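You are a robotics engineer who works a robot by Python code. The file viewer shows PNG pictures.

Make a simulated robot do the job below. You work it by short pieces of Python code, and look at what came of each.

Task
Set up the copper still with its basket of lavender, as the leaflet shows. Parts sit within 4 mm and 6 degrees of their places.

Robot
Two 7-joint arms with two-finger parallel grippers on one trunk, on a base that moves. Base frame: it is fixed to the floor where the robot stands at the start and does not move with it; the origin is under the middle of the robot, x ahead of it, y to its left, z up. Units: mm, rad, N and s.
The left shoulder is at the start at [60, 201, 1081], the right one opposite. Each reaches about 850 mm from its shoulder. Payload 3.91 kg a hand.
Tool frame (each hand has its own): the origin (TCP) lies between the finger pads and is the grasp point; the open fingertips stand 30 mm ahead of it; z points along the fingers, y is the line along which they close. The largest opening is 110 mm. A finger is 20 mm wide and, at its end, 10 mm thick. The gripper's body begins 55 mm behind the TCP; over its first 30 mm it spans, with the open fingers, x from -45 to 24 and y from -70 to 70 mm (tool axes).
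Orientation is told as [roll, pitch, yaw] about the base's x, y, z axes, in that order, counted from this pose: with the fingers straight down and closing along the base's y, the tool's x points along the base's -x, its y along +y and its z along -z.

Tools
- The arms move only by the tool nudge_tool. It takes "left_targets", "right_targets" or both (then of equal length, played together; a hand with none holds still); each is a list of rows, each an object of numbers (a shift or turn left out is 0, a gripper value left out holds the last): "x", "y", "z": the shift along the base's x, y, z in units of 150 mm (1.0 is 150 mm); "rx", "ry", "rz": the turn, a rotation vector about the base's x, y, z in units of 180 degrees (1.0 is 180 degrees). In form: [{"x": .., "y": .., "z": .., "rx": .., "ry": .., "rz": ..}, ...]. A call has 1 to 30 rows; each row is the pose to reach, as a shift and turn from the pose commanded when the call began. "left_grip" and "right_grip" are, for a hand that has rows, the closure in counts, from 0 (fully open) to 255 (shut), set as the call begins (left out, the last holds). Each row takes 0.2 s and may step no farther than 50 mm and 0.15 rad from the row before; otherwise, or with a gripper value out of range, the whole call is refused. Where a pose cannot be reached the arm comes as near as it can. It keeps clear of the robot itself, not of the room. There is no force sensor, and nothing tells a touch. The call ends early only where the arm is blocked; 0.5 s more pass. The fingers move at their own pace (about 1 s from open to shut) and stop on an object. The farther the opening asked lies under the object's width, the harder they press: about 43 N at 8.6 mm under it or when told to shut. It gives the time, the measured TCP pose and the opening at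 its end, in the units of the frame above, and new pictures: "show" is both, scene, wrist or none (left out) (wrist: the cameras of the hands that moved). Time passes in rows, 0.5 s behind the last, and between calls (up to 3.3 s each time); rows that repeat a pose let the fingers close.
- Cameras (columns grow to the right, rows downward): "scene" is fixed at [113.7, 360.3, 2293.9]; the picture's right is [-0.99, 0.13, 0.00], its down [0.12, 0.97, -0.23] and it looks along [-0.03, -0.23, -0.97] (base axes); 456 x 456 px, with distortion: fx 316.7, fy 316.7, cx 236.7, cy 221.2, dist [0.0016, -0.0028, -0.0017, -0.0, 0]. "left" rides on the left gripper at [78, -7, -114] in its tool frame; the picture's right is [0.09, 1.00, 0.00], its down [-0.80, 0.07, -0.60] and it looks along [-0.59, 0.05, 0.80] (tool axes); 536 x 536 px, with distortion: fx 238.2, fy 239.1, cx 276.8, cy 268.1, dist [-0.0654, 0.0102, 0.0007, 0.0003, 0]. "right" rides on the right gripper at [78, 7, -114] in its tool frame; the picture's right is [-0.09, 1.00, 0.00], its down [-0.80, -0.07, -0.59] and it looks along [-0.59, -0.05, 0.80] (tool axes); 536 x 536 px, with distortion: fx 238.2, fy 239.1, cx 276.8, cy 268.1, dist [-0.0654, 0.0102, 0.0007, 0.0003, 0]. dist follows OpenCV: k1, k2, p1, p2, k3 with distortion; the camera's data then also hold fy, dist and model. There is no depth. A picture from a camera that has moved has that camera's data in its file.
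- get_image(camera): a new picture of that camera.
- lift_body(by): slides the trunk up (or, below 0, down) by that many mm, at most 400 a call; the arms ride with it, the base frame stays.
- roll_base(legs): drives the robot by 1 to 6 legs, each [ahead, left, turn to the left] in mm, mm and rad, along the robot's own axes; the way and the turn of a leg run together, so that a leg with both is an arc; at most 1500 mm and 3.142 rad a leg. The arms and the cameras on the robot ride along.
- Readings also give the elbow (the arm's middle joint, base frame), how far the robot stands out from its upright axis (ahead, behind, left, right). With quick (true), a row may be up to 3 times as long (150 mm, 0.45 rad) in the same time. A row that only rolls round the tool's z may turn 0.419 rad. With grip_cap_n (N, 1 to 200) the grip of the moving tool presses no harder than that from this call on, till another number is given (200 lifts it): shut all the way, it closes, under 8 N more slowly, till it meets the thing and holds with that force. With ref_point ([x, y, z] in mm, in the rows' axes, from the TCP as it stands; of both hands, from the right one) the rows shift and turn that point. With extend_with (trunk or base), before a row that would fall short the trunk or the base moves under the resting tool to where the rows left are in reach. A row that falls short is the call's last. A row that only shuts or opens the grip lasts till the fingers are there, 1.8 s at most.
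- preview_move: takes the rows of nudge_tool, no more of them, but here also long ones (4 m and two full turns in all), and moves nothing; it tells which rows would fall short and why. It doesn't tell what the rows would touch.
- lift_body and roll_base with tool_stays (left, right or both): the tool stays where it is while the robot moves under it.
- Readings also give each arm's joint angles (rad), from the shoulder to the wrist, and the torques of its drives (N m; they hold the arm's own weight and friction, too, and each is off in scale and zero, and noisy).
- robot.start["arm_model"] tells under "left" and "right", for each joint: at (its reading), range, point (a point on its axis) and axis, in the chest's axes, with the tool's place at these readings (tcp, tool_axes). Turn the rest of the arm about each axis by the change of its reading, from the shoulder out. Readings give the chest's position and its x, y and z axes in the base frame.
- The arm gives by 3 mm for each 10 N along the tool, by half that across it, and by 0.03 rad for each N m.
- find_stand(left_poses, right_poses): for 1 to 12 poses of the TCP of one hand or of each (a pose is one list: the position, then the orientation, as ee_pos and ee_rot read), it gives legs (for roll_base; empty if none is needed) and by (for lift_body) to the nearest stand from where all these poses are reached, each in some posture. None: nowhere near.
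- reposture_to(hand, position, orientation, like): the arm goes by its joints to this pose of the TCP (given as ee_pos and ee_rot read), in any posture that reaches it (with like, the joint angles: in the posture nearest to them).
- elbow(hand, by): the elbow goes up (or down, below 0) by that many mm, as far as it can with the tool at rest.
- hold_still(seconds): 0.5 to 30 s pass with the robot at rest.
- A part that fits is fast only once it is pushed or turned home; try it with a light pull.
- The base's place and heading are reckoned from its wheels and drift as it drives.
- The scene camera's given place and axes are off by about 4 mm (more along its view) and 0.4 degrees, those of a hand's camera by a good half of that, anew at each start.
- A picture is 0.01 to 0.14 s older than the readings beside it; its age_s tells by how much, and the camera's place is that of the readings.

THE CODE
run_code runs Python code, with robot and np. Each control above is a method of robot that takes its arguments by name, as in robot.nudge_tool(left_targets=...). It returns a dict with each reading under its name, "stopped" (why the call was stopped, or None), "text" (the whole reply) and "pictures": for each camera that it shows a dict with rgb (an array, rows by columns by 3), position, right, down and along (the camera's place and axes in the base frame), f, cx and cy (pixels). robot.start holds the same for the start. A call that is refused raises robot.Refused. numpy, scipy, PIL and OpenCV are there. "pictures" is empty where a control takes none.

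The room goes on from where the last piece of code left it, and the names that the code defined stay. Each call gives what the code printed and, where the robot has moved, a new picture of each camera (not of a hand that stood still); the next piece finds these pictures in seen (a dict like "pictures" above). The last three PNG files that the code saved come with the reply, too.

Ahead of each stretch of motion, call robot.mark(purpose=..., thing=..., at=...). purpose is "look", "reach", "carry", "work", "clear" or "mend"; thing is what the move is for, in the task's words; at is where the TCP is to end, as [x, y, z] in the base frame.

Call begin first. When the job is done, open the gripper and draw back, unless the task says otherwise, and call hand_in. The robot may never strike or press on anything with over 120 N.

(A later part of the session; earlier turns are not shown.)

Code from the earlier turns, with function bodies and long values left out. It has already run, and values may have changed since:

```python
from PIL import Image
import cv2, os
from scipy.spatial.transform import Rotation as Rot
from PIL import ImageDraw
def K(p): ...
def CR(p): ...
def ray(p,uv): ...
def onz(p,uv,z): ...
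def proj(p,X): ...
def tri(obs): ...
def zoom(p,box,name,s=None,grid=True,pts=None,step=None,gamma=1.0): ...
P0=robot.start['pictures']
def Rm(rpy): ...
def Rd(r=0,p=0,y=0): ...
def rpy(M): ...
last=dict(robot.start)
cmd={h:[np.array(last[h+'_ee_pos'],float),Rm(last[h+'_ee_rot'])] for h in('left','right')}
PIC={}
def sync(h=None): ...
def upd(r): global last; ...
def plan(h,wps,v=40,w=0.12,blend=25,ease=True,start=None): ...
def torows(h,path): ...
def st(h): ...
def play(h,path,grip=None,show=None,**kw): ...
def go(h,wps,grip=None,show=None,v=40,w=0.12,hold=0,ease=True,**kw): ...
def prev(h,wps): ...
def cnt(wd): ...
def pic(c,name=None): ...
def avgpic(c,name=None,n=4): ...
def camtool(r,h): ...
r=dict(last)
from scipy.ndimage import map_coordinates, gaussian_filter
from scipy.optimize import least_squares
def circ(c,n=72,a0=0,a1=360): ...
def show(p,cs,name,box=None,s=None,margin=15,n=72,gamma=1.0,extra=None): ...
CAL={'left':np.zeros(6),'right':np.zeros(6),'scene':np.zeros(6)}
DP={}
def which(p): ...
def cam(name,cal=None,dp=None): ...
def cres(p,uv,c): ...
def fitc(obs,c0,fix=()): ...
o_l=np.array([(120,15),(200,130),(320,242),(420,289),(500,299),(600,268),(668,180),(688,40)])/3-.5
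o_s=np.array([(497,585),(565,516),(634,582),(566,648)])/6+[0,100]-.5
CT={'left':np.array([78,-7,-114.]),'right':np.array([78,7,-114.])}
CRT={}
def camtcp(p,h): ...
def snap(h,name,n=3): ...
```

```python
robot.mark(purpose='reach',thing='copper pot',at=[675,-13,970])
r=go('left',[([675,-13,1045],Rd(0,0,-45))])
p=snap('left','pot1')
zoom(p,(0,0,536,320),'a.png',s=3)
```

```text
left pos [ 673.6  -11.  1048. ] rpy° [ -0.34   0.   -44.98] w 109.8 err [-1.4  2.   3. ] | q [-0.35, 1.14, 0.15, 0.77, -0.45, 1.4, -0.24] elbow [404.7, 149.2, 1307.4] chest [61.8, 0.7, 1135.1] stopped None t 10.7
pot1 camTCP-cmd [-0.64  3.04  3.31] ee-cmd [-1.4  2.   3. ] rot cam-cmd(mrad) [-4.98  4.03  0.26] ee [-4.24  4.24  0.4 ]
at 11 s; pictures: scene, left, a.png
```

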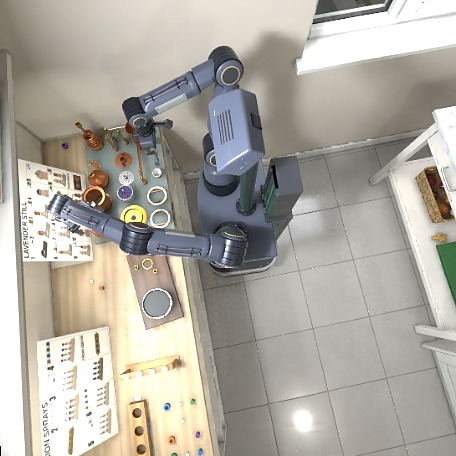

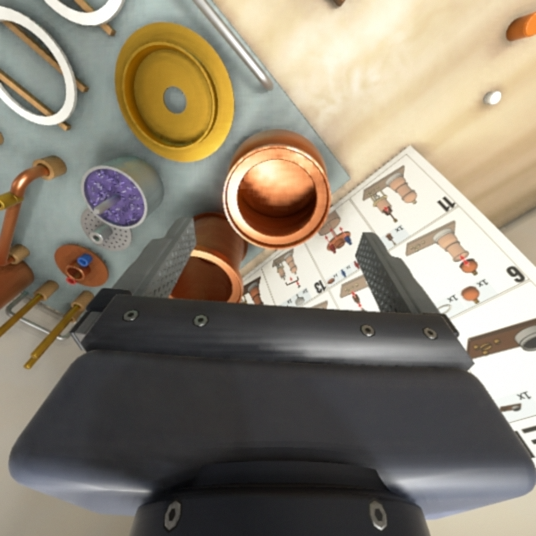

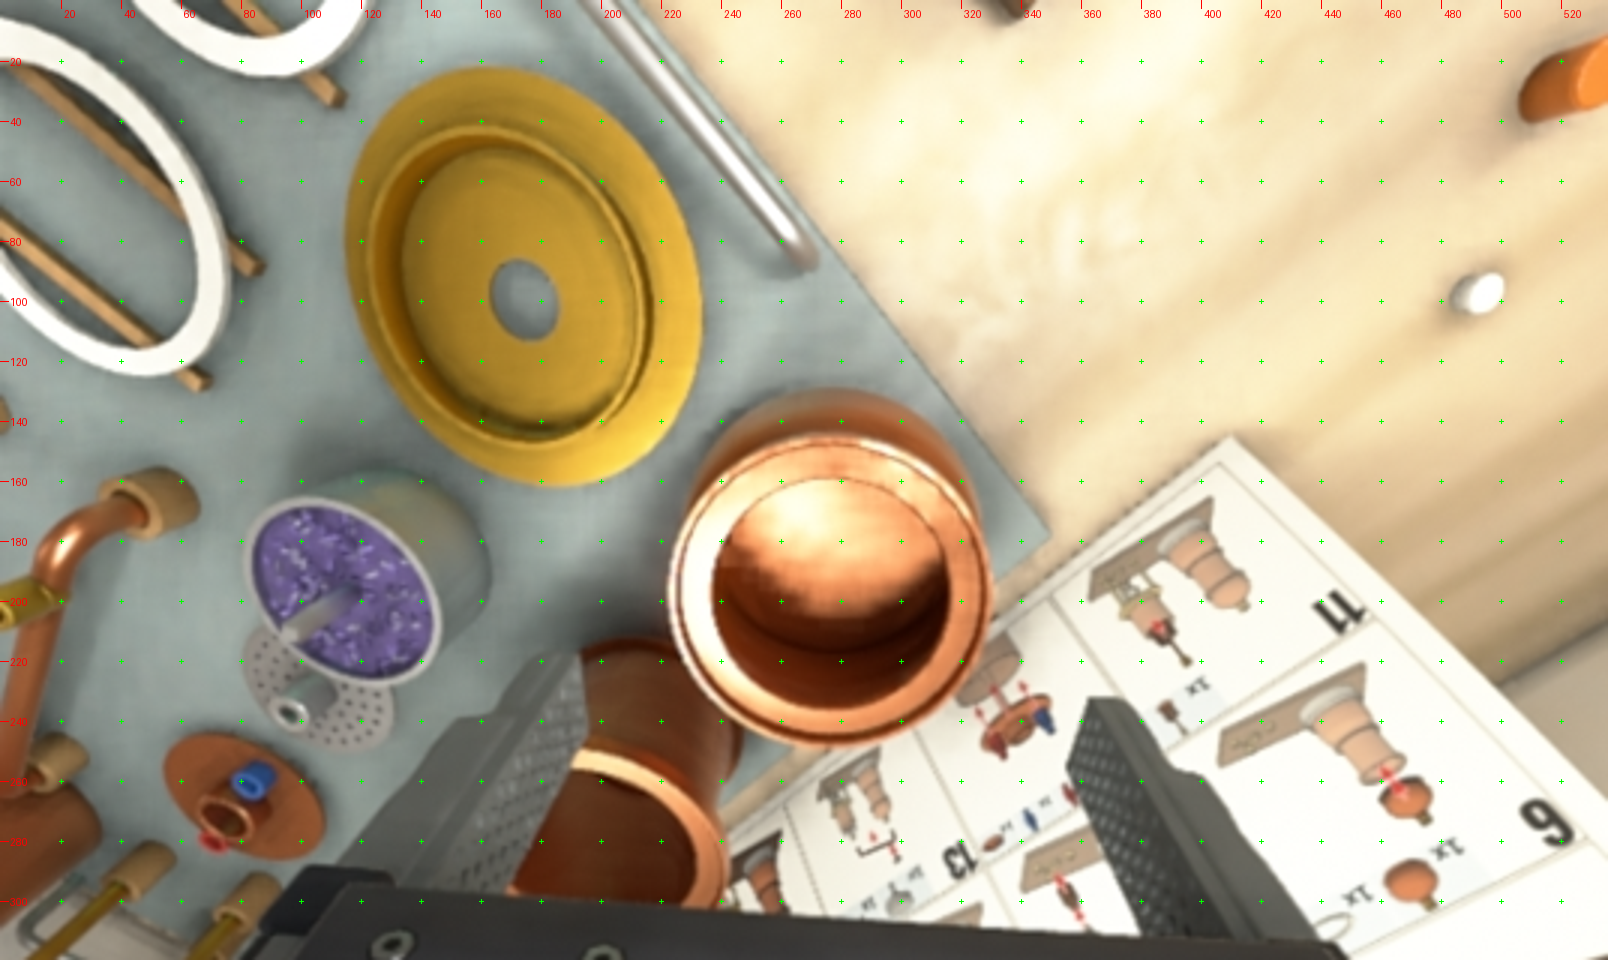

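```python
import time
from scipy.sparse import lil_matrix
PTS={};POBS={};INST={};SH={};COBS={};EOFF={}
SIG={'l0':(2,.003),'r0':(2,.003),'leaf1':(2,.003)}
def C(inst,c):
    s,x=INST[inst]; d=SH[(s,c)]
    return np.array([x[0],x[1],x[2]+d[0],d[1]])
def addc(inst,cn,c,shape=None):
    shape=shape or (INST[inst][0] if inst in INST else inst)
    if inst not in INST: INST[inst]=[shape,np.array(c[:3],float)]
    SH[(shape,cn)]=np.array([c[2]-INST[inst][1][2],c[3]],float)
def ba(verbose=True,nfev=25):
    pics=sorted({k[0] for k in POBS}|{k[0] for k in COBS})
    blocks=[('cal',h) for h in CAL]+[('dp',n) for n in pics if which(PIC[n])!='scene']
    blocks+=[('pt',n) for n in sorted({k[1] for k in POBS})]
    blocks+=[('in',n) for n in sorted({k[1] for k in COBS})]+[('sh',k) for k in sorted({(INST[k[1]][0],k[2]) for k in COBS})]
    blocks+=[('eo',k) for k in COBS]
    def get(b):
        t,n=b
        return {'cal':lambda:CAL[n],'dp':lambda:DP.get(n,np.zeros(6)),'pt':lambda:PTS[n],'in':lambda:INST[n][1],'sh':lambda:SH[n],'eo':lambda:EOFF.get(n,np.zeros(1))}[t]()
    idx={};x0=[]
    for b in blocks:
        v=get(b);idx[b]=np.arange(len(x0),len(x0)+len(v));x0+=list(v)
    x=np.array(x0,float);xi=x.copy()
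    def mk(n,x):
        h=which(PIC[n])
        return cam(n,{h:x[idx[('cal',h)]]},{n:x[idx[('dp',n)]]} if h!='scene' else {})
    def camblk(n):
        h=which(PIC[n]); return [('cal',h)]+([('dp',n)] if h!='scene' else [])
    # prior weights
    pw=np.zeros(len(x));pm=np.zeros(len(x));first=set()
    for b in blocks:
        i=idx[b]
        if b[0]=='cal': pw[i]=[1/4,1/4,1/7,1/.007,1/.007,1/.007] if b[1]=='scene' else [1/2.]*3+[1/.004]*3
        elif b[0]=='dp':
            s=SIG.get(b[1],(.6,.0015)); pw[i]=[1/s[0]]*3+[1/s[1]]*3
        elif b[0]=='eo': pw[i]=1/.3
        else: pw[i]=1/30;pm[i]=xi[i]
    for it in range(nfev):
        H=np.diag(pw**2);g=pw**2*(x-pm);cost=np.sum((pw*(x-pm))**2);stats={}
        for n in pics:
            cb=np.concatenate([idx[b] for b in camblk(n)]);p=mk(n,x);ps=[];hs=[]
            for j,k in enumerate(cb):
                h=1e-2 if j%6<3 else 1e-5; y=x.copy();y[k]+=h;ps.append(mk(n,y));hs.append(h)
            ks=[k for k in POBS if k[0]==n]
            if ks:
                X=np.array([x[idx[('pt',k[1])]] for k in ks]);U=np.array([POBS[k] for k in ks])
                u0=proj(p,X).reshape(-1,2);e=u0-U
                Jc=np.stack([(proj(q,X).reshape(-1,2)-u0)/h for q,h in zip(ps,hs)],-1)
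                Jp=np.stack([(proj(p,X+.01*np.eye(3)[j]).reshape(-1,2)-u0)/.01 for j in range(3)],-1)
                for m,k in enumerate(ks):
                    ii=np.r_[cb,idx[('pt',k[1])]];J=np.c_[Jc[m],Jp[m]];w=1/.4**2/(1+(e[m]@e[m])/.7**2)
                    H[np.ix_(ii,ii)]+=w*J.T@J;g[ii]+=w*J.T@e[m]
                stats[(n,'pts',len(ks))]=np.sqrt(np.median((e**2).sum(1)))
            for k in [k for k in COBS if k[0]==n]:
                i1=idx[('in',k[1])];i2=idx[('sh',(INST[k[1]][0],k[2]))];i3=idx[('eo',k)]
                c=np.array([x[i1[0]],x[i1[1]],x[i1[2]]+x[i2[0]],x[i2[1]]]);U=COBS[k]
                e0=cres(p,U,c)
                Jc=np.stack([(cres(q,U,c)-e0)/h for q,h in zip(ps,hs)],-1)
                Jk=np.stack([(cres(p,U,c+.01*np.eye(4)[j])-e0)/.01 for j in range(4)],-1)
                e=e0+x[i3[0]]
                J=np.c_[Jc,Jk[:,:3],Jk[:,2:],np.ones(len(e))];ii=np.r_[cb,i1,i2,i3]
                w=min(1,10/len(e))/.3**2/(1+e**2/.5**2)
                H[np.ix_(ii,ii)]+=J.T@(w[:,None]*J);g[ii]+=J.T@(w*e)
                stats[k]=np.sqrt(np.median(e**2))
        dx=-np.linalg.solve(H,g);x+=dx
        if np.abs(dx).max()<.01: break
    cov=np.linalg.inv(H);global SD,STATS;STATS=stats
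    SD={b:np.sqrt(np.diag(cov)[idx[b]]) for b in blocks}
    for b in blocks:
        v=x[idx[b]].copy();t,n=b
        if t=='cal':CAL[n]=v
        elif t=='dp':DP[n]=v
        elif t=='pt':PTS[n]=v
        elif t=='in':INST[n][1]=v
        elif t=='sh':SH[n]=v
        else:EOFF[n]=v
    if verbose:
        for h in CAL: print(h,CAL[h][:3],CAL[h][3:]*1000,'sd',SD[('cal',h)][:3],SD[('cal',h)][3:]*1000)
        print('bad',{k:round(v,2) for k,v in stats.items() if v>.45})
def rep(*insts):
    for i in insts or INST:
        s=INST[i][0]; print(i,'xy',INST[i][1][:2],'sd',SD.get(('in',i),np.zeros(3))[:2],{k[1]:tuple(np.round(C(i,k[1])[2:],1).tolist()) for k in SH if k[0]==s})
def edges(p,c,rad=2.0,a0=0,a1=360,pol=0,n=None,ch=None,thr=4,mask=None,pts3=None):
    """edge points near circle c. pol=+1: brighter outside, -1: brighter inside, 0 any"""
    if n is None:
        u=proj(p,circ(c,24)); n=int(np.clip(np.linalg.norm(np.diff(u,axis=0),axis=1).sum()/3*(a1-a0)/360,12,90))
    X=circ(c,n,a0,a1);c2=np.array(c,float);c2[3]+=.1
    u=proj(p,X);t=np.gradient(u,axis=0);nr=np.c_[t[:,1],-t[:,0]];nr/=np.linalg.norm(nr,axis=1)[:,None]
    nr*=np.sign(((proj(p,circ(c2,n,a0,a1))-u)*nr).sum(1))[:,None]
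    return edgepts(p,u,nr,rad,pol,ch,thr,mask)
def edgepts(p,u,nr,rad=2.0,pol=0,ch=None,thr=4,mask=None):
    s=np.arange(-rad-.5,rad+.51,.25);Hh=p['rgb'].shape[0]
    a=(p['rgb']/255.)**1.0*255;out=[]
    chs=[a@np.array(ch,float)] if ch is not None else ([a.mean(2)] if pol else [a[...,i] for i in range(3)])
    tt=np.c_[-nr[:,1],nr[:,0]]
    prof=[]
    for im_ in chs:
        pr=0
        for o in(-.8,0,.8):
            q=u[:,None]+s[None,:,None]*nr[:,None]+o*tt[:,None]
            pr=pr+map_coordinates(im_,[q[...,1],q[...,0]],order=3,mode='nearest')/3
        prof.append(pr[:,4:]-pr[:,:-4])
    G=prof[0]*pol if pol else np.sqrt(sum(q**2 for q in prof)/len(prof));ss=s[2:-2]
    for i in range(len(u)):
        j=int(np.argmax(G[i]))
        if j==0 or j==len(ss)-1 or G[i,j]<thr: continue
        d=.5*(G[i,j-1]-G[i,j+1])/(G[i,j-1]-2*G[i,j]+G[i,j+1]-1e-9)
        q=u[i]+(ss[j]+d*.25)*nr[i]
        if q.min()<2 or q.max()>Hh-3: continue
        if mask is not None and not mask(q): continue
        out.append(q)
    return np.array(out).reshape(-1,2)
# leaflet correspondences through the leaflet's plane
def planewarp(p,o,ex,ey,W,Hh,sc=1.0):
    gx,gy=np.meshgrid(np.arange(W)/sc,np.arange(Hh)/sc)
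    X=o+gx[...,None]*ex+gy[...,None]*ey
    u=proj(p,X.reshape(-1,3)).reshape(Hh,W,2).astype(np.float32)
    return cv2.remap(p['rgb'],u[...,0],u[...,1],cv2.INTER_CUBIC),u
for n in ('leaf1','leaf2','pot1'): zoom(PIC[n],(0,0,536,340),n+'.png',s=3)
```

```text
at 11 s; pictures: leaf1.png, leaf2.png, pot1.png
```

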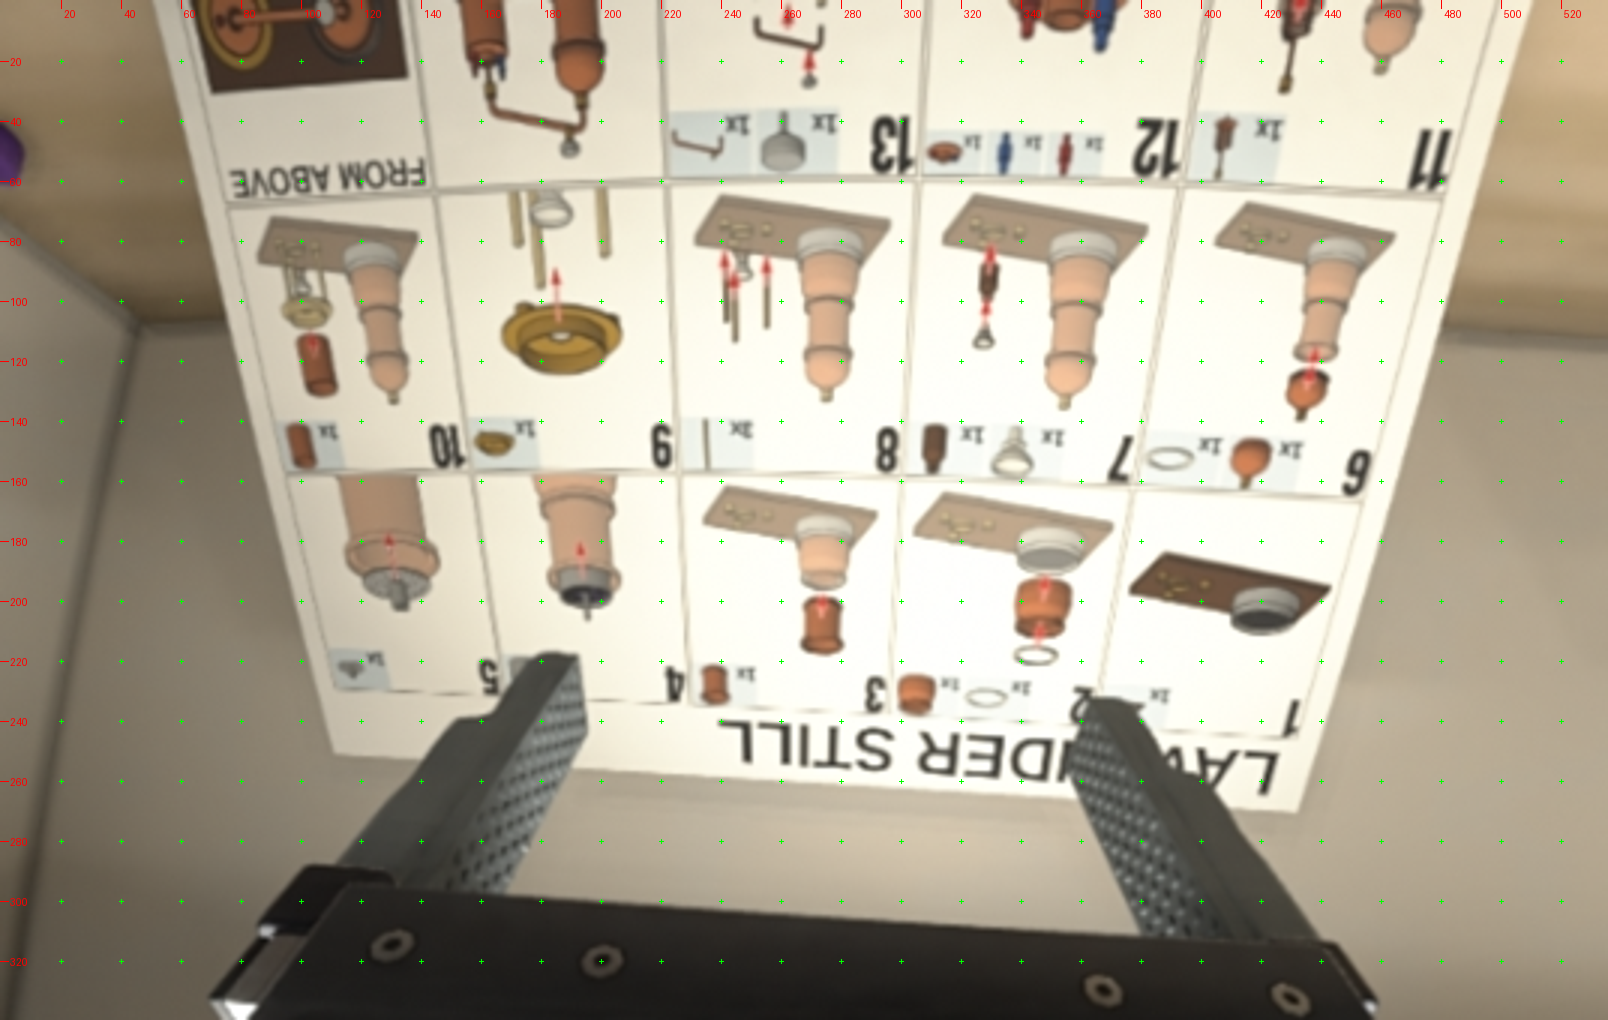

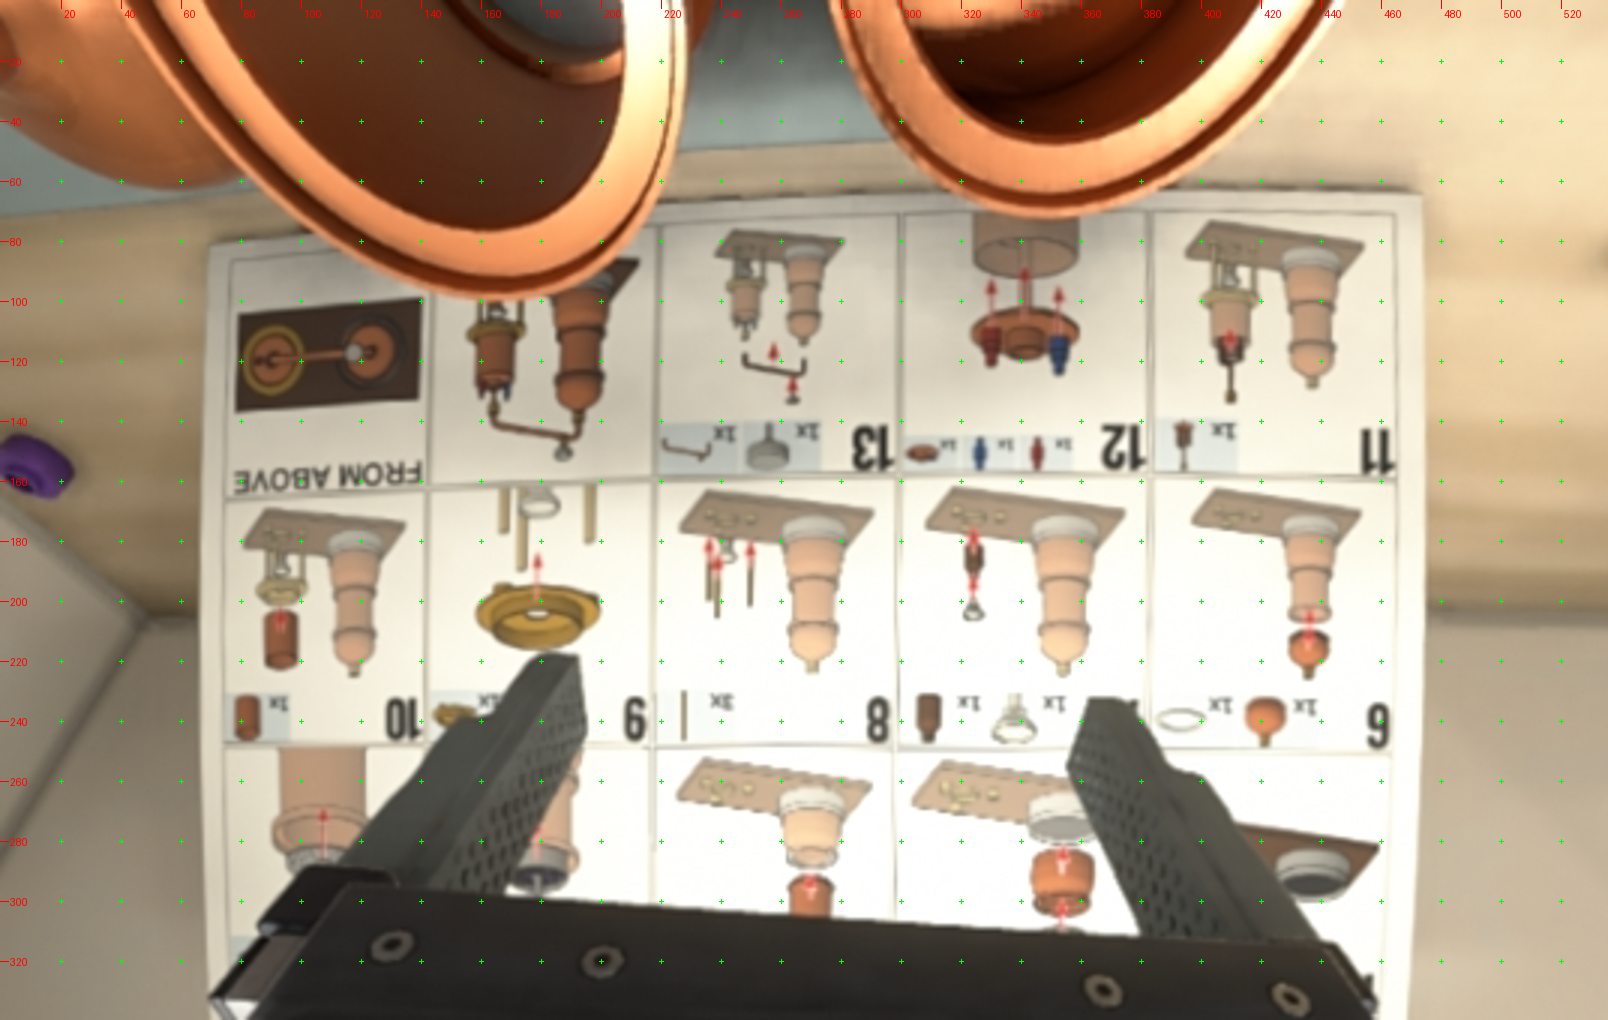

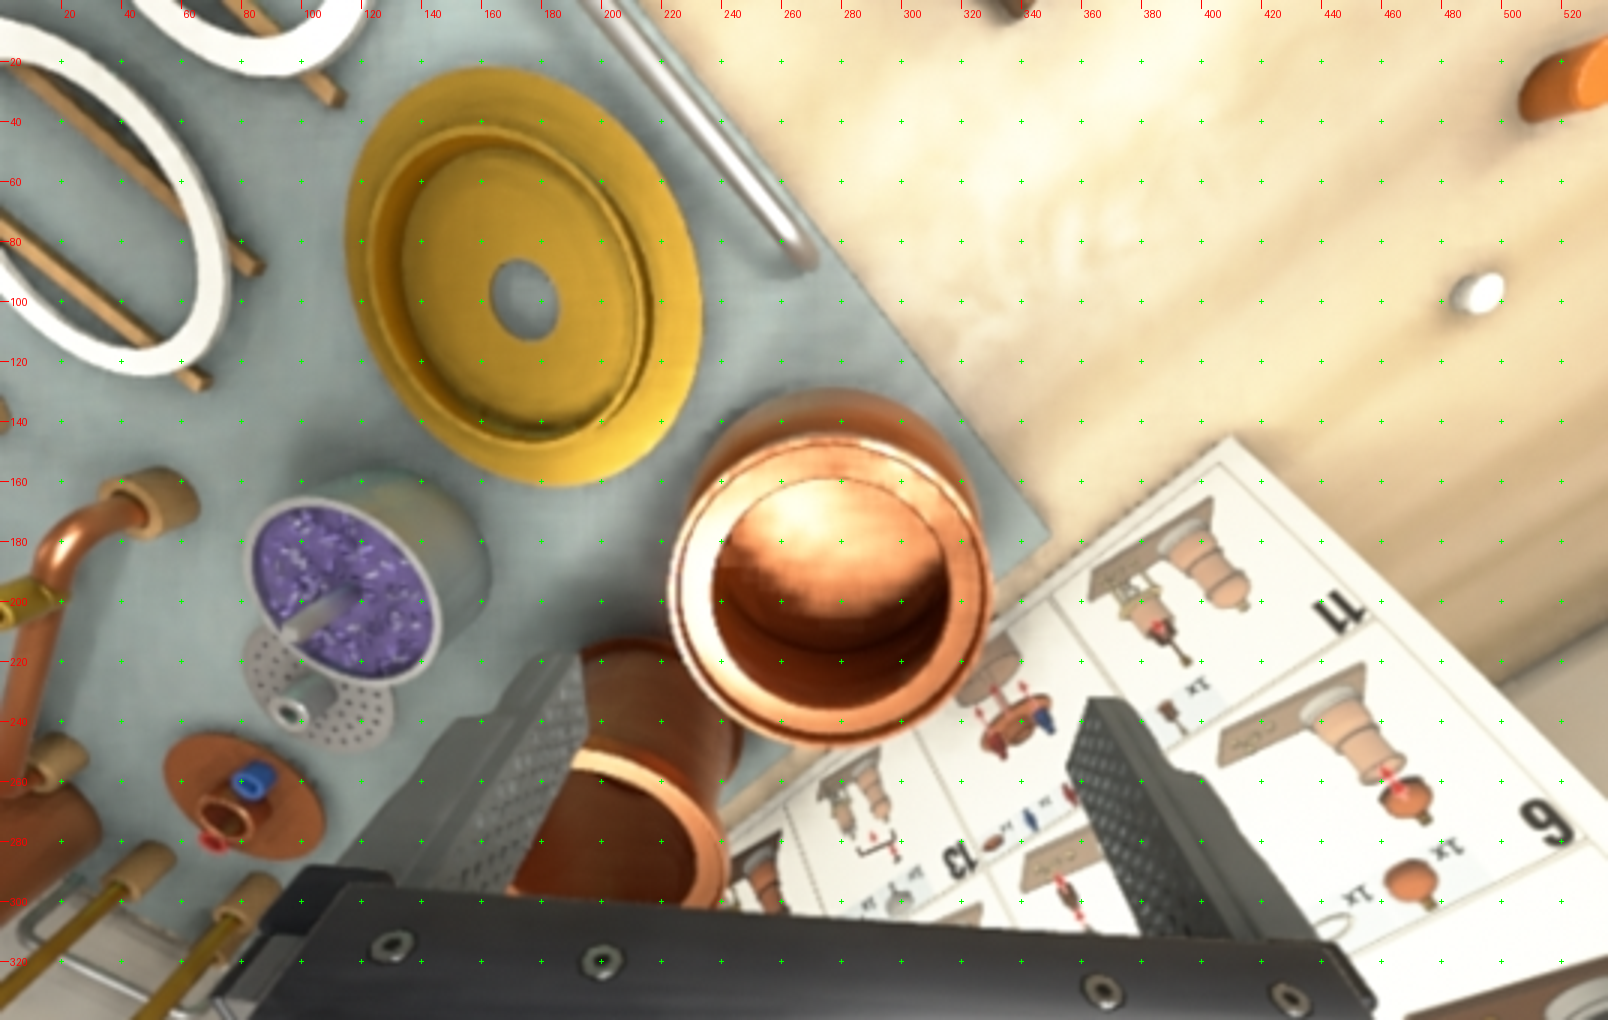

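```python
def s3(a): return np.array(a,float)/3-.5
A=tri([(cam('leaf1'),s3((1440,199))),(cam('leaf2'),s3((1396,477))),(cam('pot1'),s3((1376,622)))]);print(A)
B=tri([(cam('leaf1'),s3((1363,500))),(cam('leaf2'),s3((1391,753))),(cam('pot1'),s3((1590,843)))]);print(B)
Cc=tri([(cam('leaf1'),s3((227,205))),(cam('leaf2'),s3((226,501))),]);print(Cc)
D=tri([(cam('leaf2'),s3((1422,194))),(cam('pot1'),s3((1232,434))),(cam('s0'),(92,260))]);print(D)
A=A[0];B=B[0];Cc=Cc[0]
ey=(A-B)/np.linalg.norm(A-B);ex=Cc-A;ex-=ey*(ex@ey);ex/=np.linalg.norm(ex)
LO=A-10*ex-200*ey
ws=[planewarp(cam(n),LO,ex,ey,430,300)[0] for n in('leaf1','leaf2','pot1','s0')]
Image.fromarray(np.vstack([np.hstack(ws[:2]),np.hstack(ws[2:])])).resize((1290,900)).save('a.png')
def toolcam(h,p):
    q=dict(p);M=CRT[h].T;c=CAL[h];q['position']=CT[h]+M@c[:3];M=M@Rot.from_rotvec(c[3:]).as_matrix()
    q['right'],q['down'],q['along']=M[:,0],M[:,1],M[:,2];return q
tips=np.array([[x,y,30] for x in(-10,10) for y in(-64.9,-54.9,54.9,64.9)]+[[x,y,z] for x in(-10,10) for y in(-54.9,54.9) for z in (20,10,0,-10,-20)])
zoom(PIC['leaf1'],(140,200,420,310),'b.png',s=6,pts=proj(toolcam('left',PIC['leaf1']),tips))
zoom(PIC['r0'],(140,200,420,310),'c.png',s=6,pts=proj(toolcam('right',PIC['r0']),tips))
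```

```text
(array([791.42, 121.93, 943.61]), [[-1.4, 2.5], [0.1, 0.5], [-1.4, -2.0]])
(array([ 834.88,  124.81, 1018.52]), [[-1.5, 2.2], [0.5, 0.0], [-1.7, -2.5]])
(array([ 838.58, -301.18,  915.45]), [[-0.4, 0.8], [0.5, -0.6]])
(array([741.66, 126.42, 868.63]), [[2.1, -1.6], [-2.2, 0.6], [-0.5, 0.3]])
at 11 s; pictures: a.png, b.png, c.png
```

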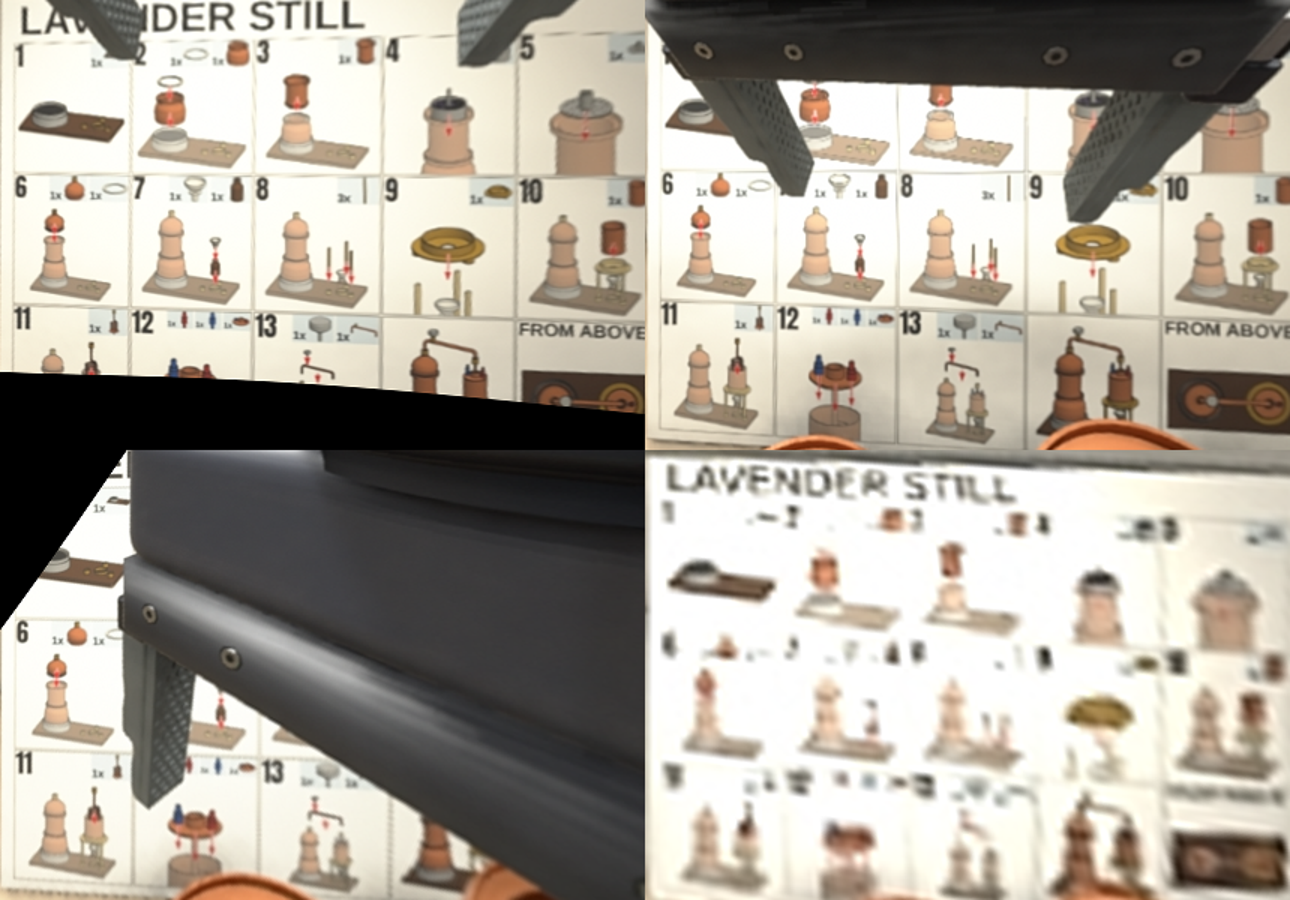

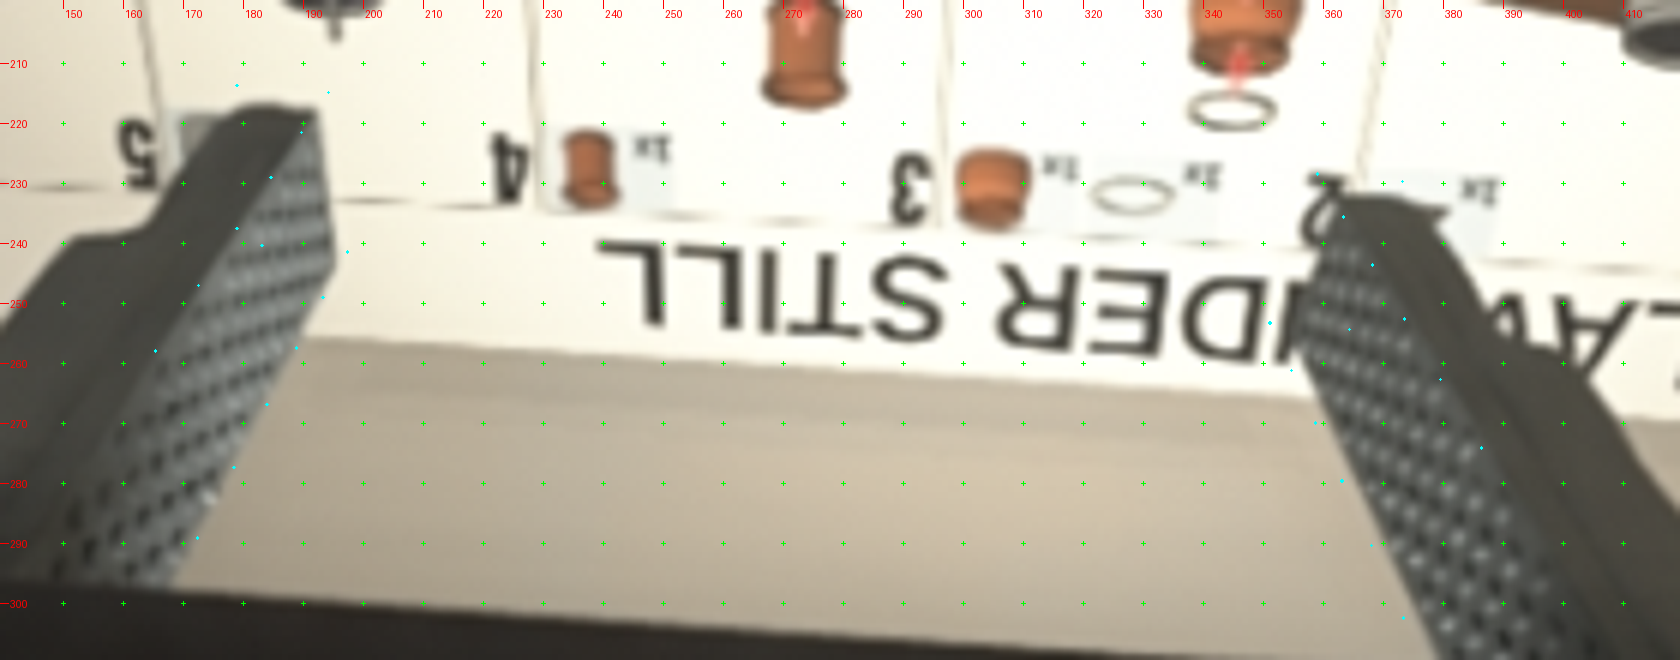

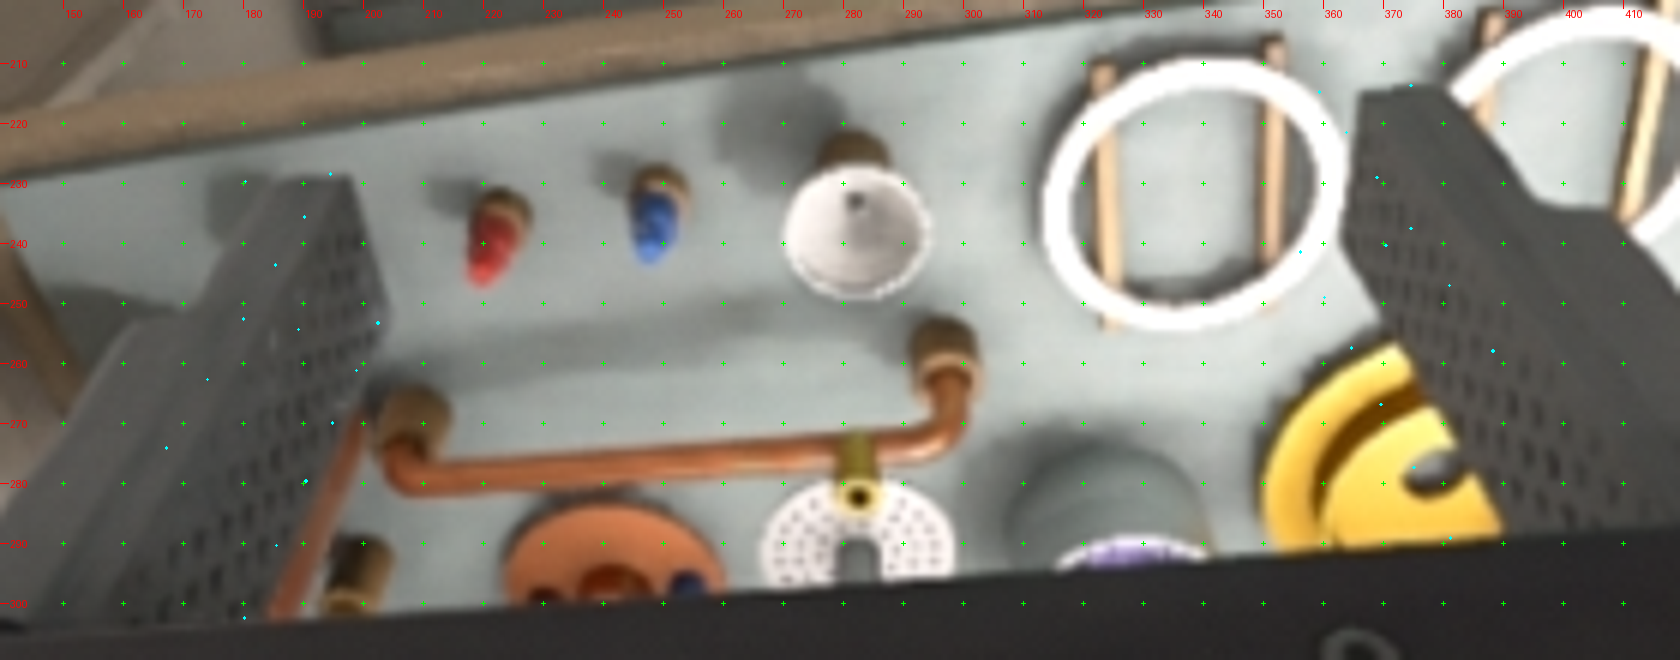

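```python
def mont(items,name,s=12,hw=12,cols=6,gamma=1.0):
    tiles=[]
    for p,uv in items:
        if isinstance(p,str): p=PIC[p]
        u,v=int(round(uv[0])),int(round(uv[1]))
        a=p['rgb']
        if gamma!=1: a=(255*(a/255.)**gamma).astype(np.uint8)
        t=Image.fromarray(a).crop((u-hw,v-hw,u+hw+1,v+hw+1)).resize(((2*hw+1)*s,)*2,Image.BICUBIC);d=ImageDraw.Draw(t)
        X=(uv[0]-u+hw+.5)*s;Y=(uv[1]-v+hw+.5)*s
        d.line([X-5,Y,X+5,Y],fill=(0,255,255));d.line([X,Y-5,X,Y+5],fill=(0,255,255));d.text((2,2),'%.1f,%.1f'%tuple(uv),fill=(255,0,0));tiles.append(t)
    W=(2*hw+1)*s;o=Image.new('RGB',(W*min(cols,len(tiles)),W*((len(tiles)-1)//cols+1)))
    for i,t in enumerate(tiles): o.paste(t,(i%cols*W,i//cols*W))
    o.save(name)
FL=[(192.3,217.5),(195.5,243.2),(362.2,232.1),(354.7,255.3)];FR=[(198.0,228.8),(204.7,251.5),(365.8,214.8),(362.5,238.7)]
SL=[(130.3,314.6),(200,319.7),(367,329.8),(429.5,332.3)];SR=[(139,323),(201.3,319.8),(366,309),(434,304)]
mont([('pot1',u) for u in FL]+[('leaf2',u) for u in FL]+[('r0',u) for u in FR]+[('r1',u) for u in FR]+[('leaf1',u) for u in SL]+[('r1',u) for u in SR],'a.png',s=10,hw=10,cols=8,gamma=.7)
```

```text
at 11 s; pictures: a.png
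```

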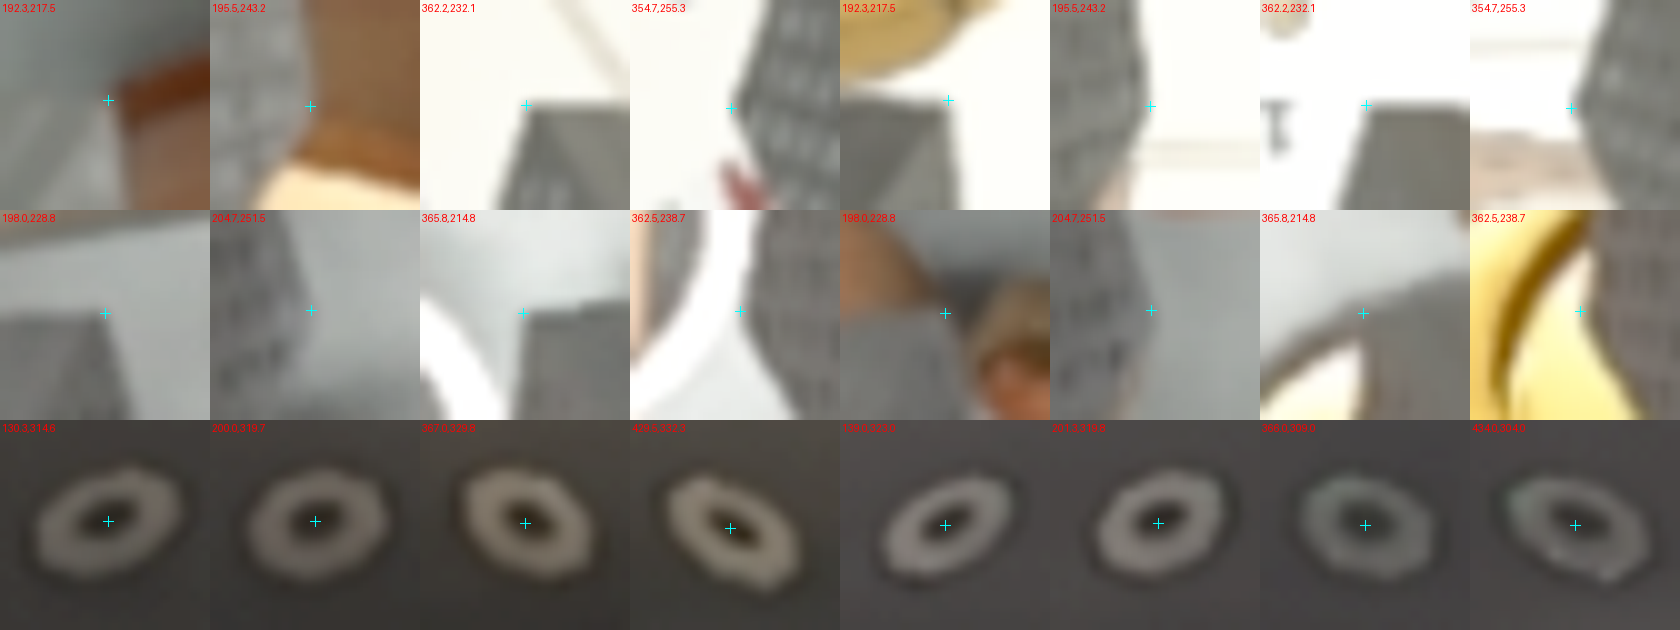

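```python
import inspect
FL=[(192.7,217.3),(195.8,243.2),(362.0,231.9),(354.5,255.3)];FR=[(198.1,228.7),(204.8,251.5),(365.7,214.7),(362.3,238.7)]
SL=[(130.4,314.5),(200.1,319.8),(367,329.8),(429.8,332.4)];SR=[(139.1,323),(201.3,319.7),(366.1,309),(434.2,304)]
for h,n,src in(('left','toolL','leaf1'),('right','toolR','r0')):
    q=dict(PIC[src]);q['position']=CT[h].copy();q['right'],q['down'],q['along']=CRT[h];q['hand']=h;PIC[n]=q;SIG[n]=(.3,.0008)
fn=['f0','f1','f2','f3'];sn=['s0','s1','s2','s3']
for n,X in zip(fn,[(10,-54.9,30),(-10,-54.9,30),(10,54.9,30),(-10,54.9,30)]): PTS[n]=np.array(X,float)
for n,u in zip(sn,SL):
    d=ray(PIC['toolL'],u)[0];PTS[n]=CT['left']+d*(24-78)/d[0]
for n,a,b in zip(fn+sn,FL+SL,FR+SR): POBS[('toolL',n)]=np.array(a);POBS[('toolR',n)]=np.array(b)
LIN=[]
def lin(terms,t,s): LIN.append((terms,t,s))
P_=lambda n,j,c=1:(('pt',n),j,c)
for a,b in(('f0','f2'),('f1','f3'),('s0','s3'),('s1','s2')):
    lin([P_(a,0),P_(b,0,-1)],0,.02);lin([P_(a,1),P_(b,1)],0,.02);lin([P_(a,2),P_(b,2,-1)],0,.02)
lin([P_('f0',0),P_('f1',0)],0,.02);lin([P_('f0',1),P_('f1',1,-1)],0,.05);lin([P_('f0',2),P_('f1',2,-1)],0,.05)
lin([P_('s0',0),P_('s1',0,-1)],0,.02);lin([P_('s0',2),P_('s1',2,-1)],0,.02)
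lin([P_('f0',0)],10,.4);lin([P_('f2',1)],54.9,.3);lin([P_('f0',2)],30,.5)
def ba(verbose=True,nfev=25):
    pics=sorted({k[0] for k in POBS}|{k[0] for k in COBS})
    blocks=[('cal',h) for h in CAL]+[('dp',n) for n in pics if which(PIC[n])!='scene']
    blocks+=[('pt',n) for n in sorted({k[1] for k in POBS})]
    blocks+=[('in',n) for n in sorted({k[1] for k in COBS})]+[('sh',k) for k in sorted({(INST[k[1]][0],k[2]) for k in COBS})]
    blocks+=[('eo',k) for k in COBS]
    def get(b):
        t,n=b
        return {'cal':lambda:CAL[n],'dp':lambda:DP.get(n,np.zeros(6)),'pt':lambda:PTS[n],'in':lambda:INST[n][1],'sh':lambda:SH[n],'eo':lambda:EOFF.get(n,np.zeros(1))}[t]()
    idx={};x0=[]
    for b in blocks:
        v=get(b);idx[b]=np.arange(len(x0),len(x0)+len(v));x0+=list(v)
    x=np.array(x0,float);xi=x.copy()
    def mk(n,x):
        h=which(PIC[n])
        return cam(n,{h:x[idx[('cal',h)]]},{n:x[idx[('dp',n)]]} if h!='scene' else {})
    def camblk(n):
        h=which(PIC[n]); return [('cal',h)]+([('dp',n)] if h!='scene' else [])
    pw=np.zeros(len(x));pm=np.zeros(len(x));first=set()
    for b in blocks:
        i=idx[b]
        if b[0]=='cal': pw[i]=[1/4,1/4,1/7,1/.007,1/.007,1/.007] if b[1]=='scene' else [1/2.5]*3+[1/.005]*3
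        elif b[0]=='dp':
            s=SIG.get(b[1],(.6,.0015)); pw[i]=[1/s[0]]*3+[1/s[1]]*3
        elif b[0]=='eo': pw[i]=1/.3
        else:
            pw[i]=1/30;pm[i]=xi[i]
            if b[0]=='sh' and b[1][0] not in first and abs(xi[i[0]])<1e-3: first.add(b[1][0]);pw[i[0]]=1e3;pm[i[0]]=0
    for it in range(nfev):
        H=np.diag(pw**2);g=pw**2*(x-pm);stats={}
        for terms,t,s in LIN:
            if any(b not in idx for b,j,c in terms): continue
            ii=[idx[b][j] for b,j,c in terms];J=np.array([c for b,j,c in terms],float)/s
            H[np.ix_(ii,ii)]+=np.outer(J,J);g[ii]+=J*(J@x[ii]-t/s)
        for n in pics:
            cb=np.concatenate([idx[b] for b in camblk(n)]);p=mk(n,x);ps=[];hs=[]
            for j,k in enumerate(cb):
                h=1e-2 if j%6<3 else 1e-5; y=x.copy();y[k]+=h;ps.append(mk(n,y));hs.append(h)
            ks=[k for k in POBS if k[0]==n]
            if ks:
                X=np.array([x[idx[('pt',k[1])]] for k in ks]);U=np.array([POBS[k] for k in ks])
                u0=proj(p,X).reshape(-1,2);e=u0-U
                Jc=np.stack([(proj(q,X).reshape(-1,2)-u0)/h for q,h in zip(ps,hs)],-1)
                Jp=np.stack([(proj(p,X+.01*np.eye(3)[j]).reshape(-1,2)-u0)/.01 for j in range(3)],-1)
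                for m,k in enumerate(ks):
                    ii=np.r_[cb,idx[('pt',k[1])]];J=np.c_[Jc[m],Jp[m]];w=1/.3**2/(1+(e[m]@e[m])/(.7 if it>2 else 5)**2)
                    H[np.ix_(ii,ii)]+=w*J.T@J;g[ii]+=w*J.T@e[m]
                stats[(n,'pts',len(ks))]=np.sqrt(np.median((e**2).sum(1)))
            for k in [k for k in COBS if k[0]==n]:
                i1=idx[('in',k[1])];i2=idx[('sh',(INST[k[1]][0],k[2]))];i3=idx[('eo',k)]
                c=np.array([x[i1[0]],x[i1[1]],x[i1[2]]+x[i2[0]],x[i2[1]]]);U=COBS[k]
                e0=cres(p,U,c)
                Jc=np.stack([(cres(q,U,c)-e0)/h for q,h in zip(ps,hs)],-1)
                Jk=np.stack([(cres(p,U,c+.01*np.eye(4)[j])-e0)/.01 for j in range(4)],-1)
                e=e0+x[i3[0]]
                J=np.c_[Jc,Jk[:,:3],Jk[:,2:],np.ones(len(e))];ii=np.r_[cb,i1,i2,i3]
                w=min(1,10/len(e))/.3**2/(1+e**2/(.5 if it>2 else 2)**2)
                H[np.ix_(ii,ii)]+=J.T@(w[:,None]*J);g[ii]+=J.T@(w*e)
                stats[k]=np.sqrt(np.median(e**2))
        dx=-np.linalg.solve(H,g);x+=dx
        if np.abs(dx).max()<.02 and it>3: break
    cov=np.linalg.inv(H);global SD,STATS;STATS=stats
    SD={b:np.sqrt(np.diag(cov)[idx[b]]) for b in blocks}
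    for b in blocks:
        v=x[idx[b]].copy();t,n=b
        if t=='cal':CAL[n]=v
        elif t=='dp':DP[n]=v
        elif t=='pt':PTS[n]=v
        elif t=='in':INST[n][1]=v
        elif t=='sh':SH[n]=v
        else:EOFF[n]=v
    if verbose:
        for h in CAL: print(h,CAL[h][:3],CAL[h][3:]*1000,'sd',SD[('cal',h)][:3],SD[('cal',h)][3:]*1000)
    print('bad',{k:round(float(v),2) for k,v in stats.items() if v>.45})
def planematch(ref,others,o,ex,ey,W,Hh,tag,half=14,sr=10,step=24,minc=.93,blur={}):
    wr,ur=planewarp(cam(ref),o,ex,ey,W,Hh);gr=cv2.cvtColor(wr,cv2.COLOR_RGB2GRAY).astype(np.float32)
    cs=cv2.goodFeaturesToTrack(cv2.GaussianBlur(gr,(0,0),2),150,.02,step,blockSize=15).reshape(-1,2).astype(int);cntm={}
    for n in others:
        w,u=planewarp(cam(n),o,ex,ey,W,Hh);g=cv2.cvtColor(w,cv2.COLOR_RGB2GRAY).astype(np.float32)
        g2=cv2.GaussianBlur(gr,(0,0),blur[n]) if n in blur else gr
        for x,y in cs:
            m=half+sr
            if x<m or y<m or x>=W-m or y>=Hh-m: continue
            if (u[y-m:y+m,x-m:x+m].min()<0) or (ur[y-half:y+half,x-half:x+half].min()<0): continue
            r=cv2.matchTemplate(g[y-m:y+m+1,x-m:x+m+1],g2[y-half:y+half+1,x-half:x+half+1],cv2.TM_CCOEFF_NORMED)
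            j,i=np.unravel_index(r.argmax(),r.shape)
            if r.max()<minc or min(i,j)==0 or max(i,j)==2*sr: continue
            dx=.5*(r[j,i-1]-r[j,i+1])/(r[j,i-1]-2*r[j,i]+r[j,i+1]);dy=.5*(r[j-1,i]-r[j+1,i])/(r[j-1,i]-2*r[j,i]+r[j+1,i])
            nm='%s%d_%d'%(tag,x,y);X=o+x*ex+y*ey
            if nm not in PTS: PTS[nm]=X
            POBS[(ref,nm)]=proj(cam(ref),X);POBS[(n,nm)]=proj(cam(n),o+(x+i-sr+dx)*ex+(y+j-sr+dy)*ey);cntm[n]=cntm.get(n,0)+1
    print(cntm)
planematch('leaf2',['leaf1','pot1'],LO,ex,ey,430,300,'lf',minc=.95)
planematch('leaf2',['s0'],LO,ex,ey,430,300,'lf',minc=.85,blur={'s0':2.5},half=18)
ba()
print([PTS[n] for n in fn+sn]);print({k:v for k,v in STATS.items()});print({k:np.r_[v[:3],v[3:]*1000] for k,v in DP.items()})
```

```text
{'leaf1': 27, 'pot1': 9}
{'s0': 18}
left [-0.7  -2.12  3.1 ] [-1.2   1.23 -1.5 ] sd [0.52 0.62 0.78] [3.1  2.4  1.31]
right [-3.91  0.92  1.76] [1.53 4.23 1.52] sd [0.37 0.62 0.81] [3.19 1.8  1.35]
scene [-0.77  0.23 -3.62] [-5.32 -2.02  4.68] sd [3.76 3.71 6.08] [2.73 2.68 3.55]
bad {}
[array([  9.23, -55.32,  29.74]), array([ -9.23, -55.34,  29.73]), array([ 9.23, 55.32, 29.74]), array([-9.23, 55.34, 29.73]), array([ 22.14, -46.25, -63.17]), array([ 22.14, -25.39, -63.17]), array([ 22.13,  25.39, -63.17]), array([ 22.14,  46.25, -63.17])]
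{('leaf1', 'pts', 27): np.float64(0.028391426605257737), ('leaf2', 'pts', 38): np.float64(0.03317977076792415), ('pot1', 'pts', 9): np.float64(0.12316569553065798), ('s0', 'pts', 18): np.float64(0.09541539191217702), ('toolL', 'pts', 8): np.float64(0.25823006599827997), ('toolR', 'pts', 8): np.float64(0.22785359742764527)}
{'leaf1': array([ 0.37,  0.48,  0.22, -0.51, -0.35, -1.56]), 'leaf2': array([-0.55, -0.48,  0.15,  0.15,  0.74,  0.  ]), 'pot1': array([ 0.56,  0.39, -0.25, -0.03, -0.74,  1.1 ]), 'toolL': array([-0.06, -0.06,  0.08,  0.06, -0.06,  0.2 ]), 'toolR': array([-0.02, -0.06,  0.01, -0.11,  0.03, -0.03])}
at 11 s; pictures: none, as the robot has not moved
```

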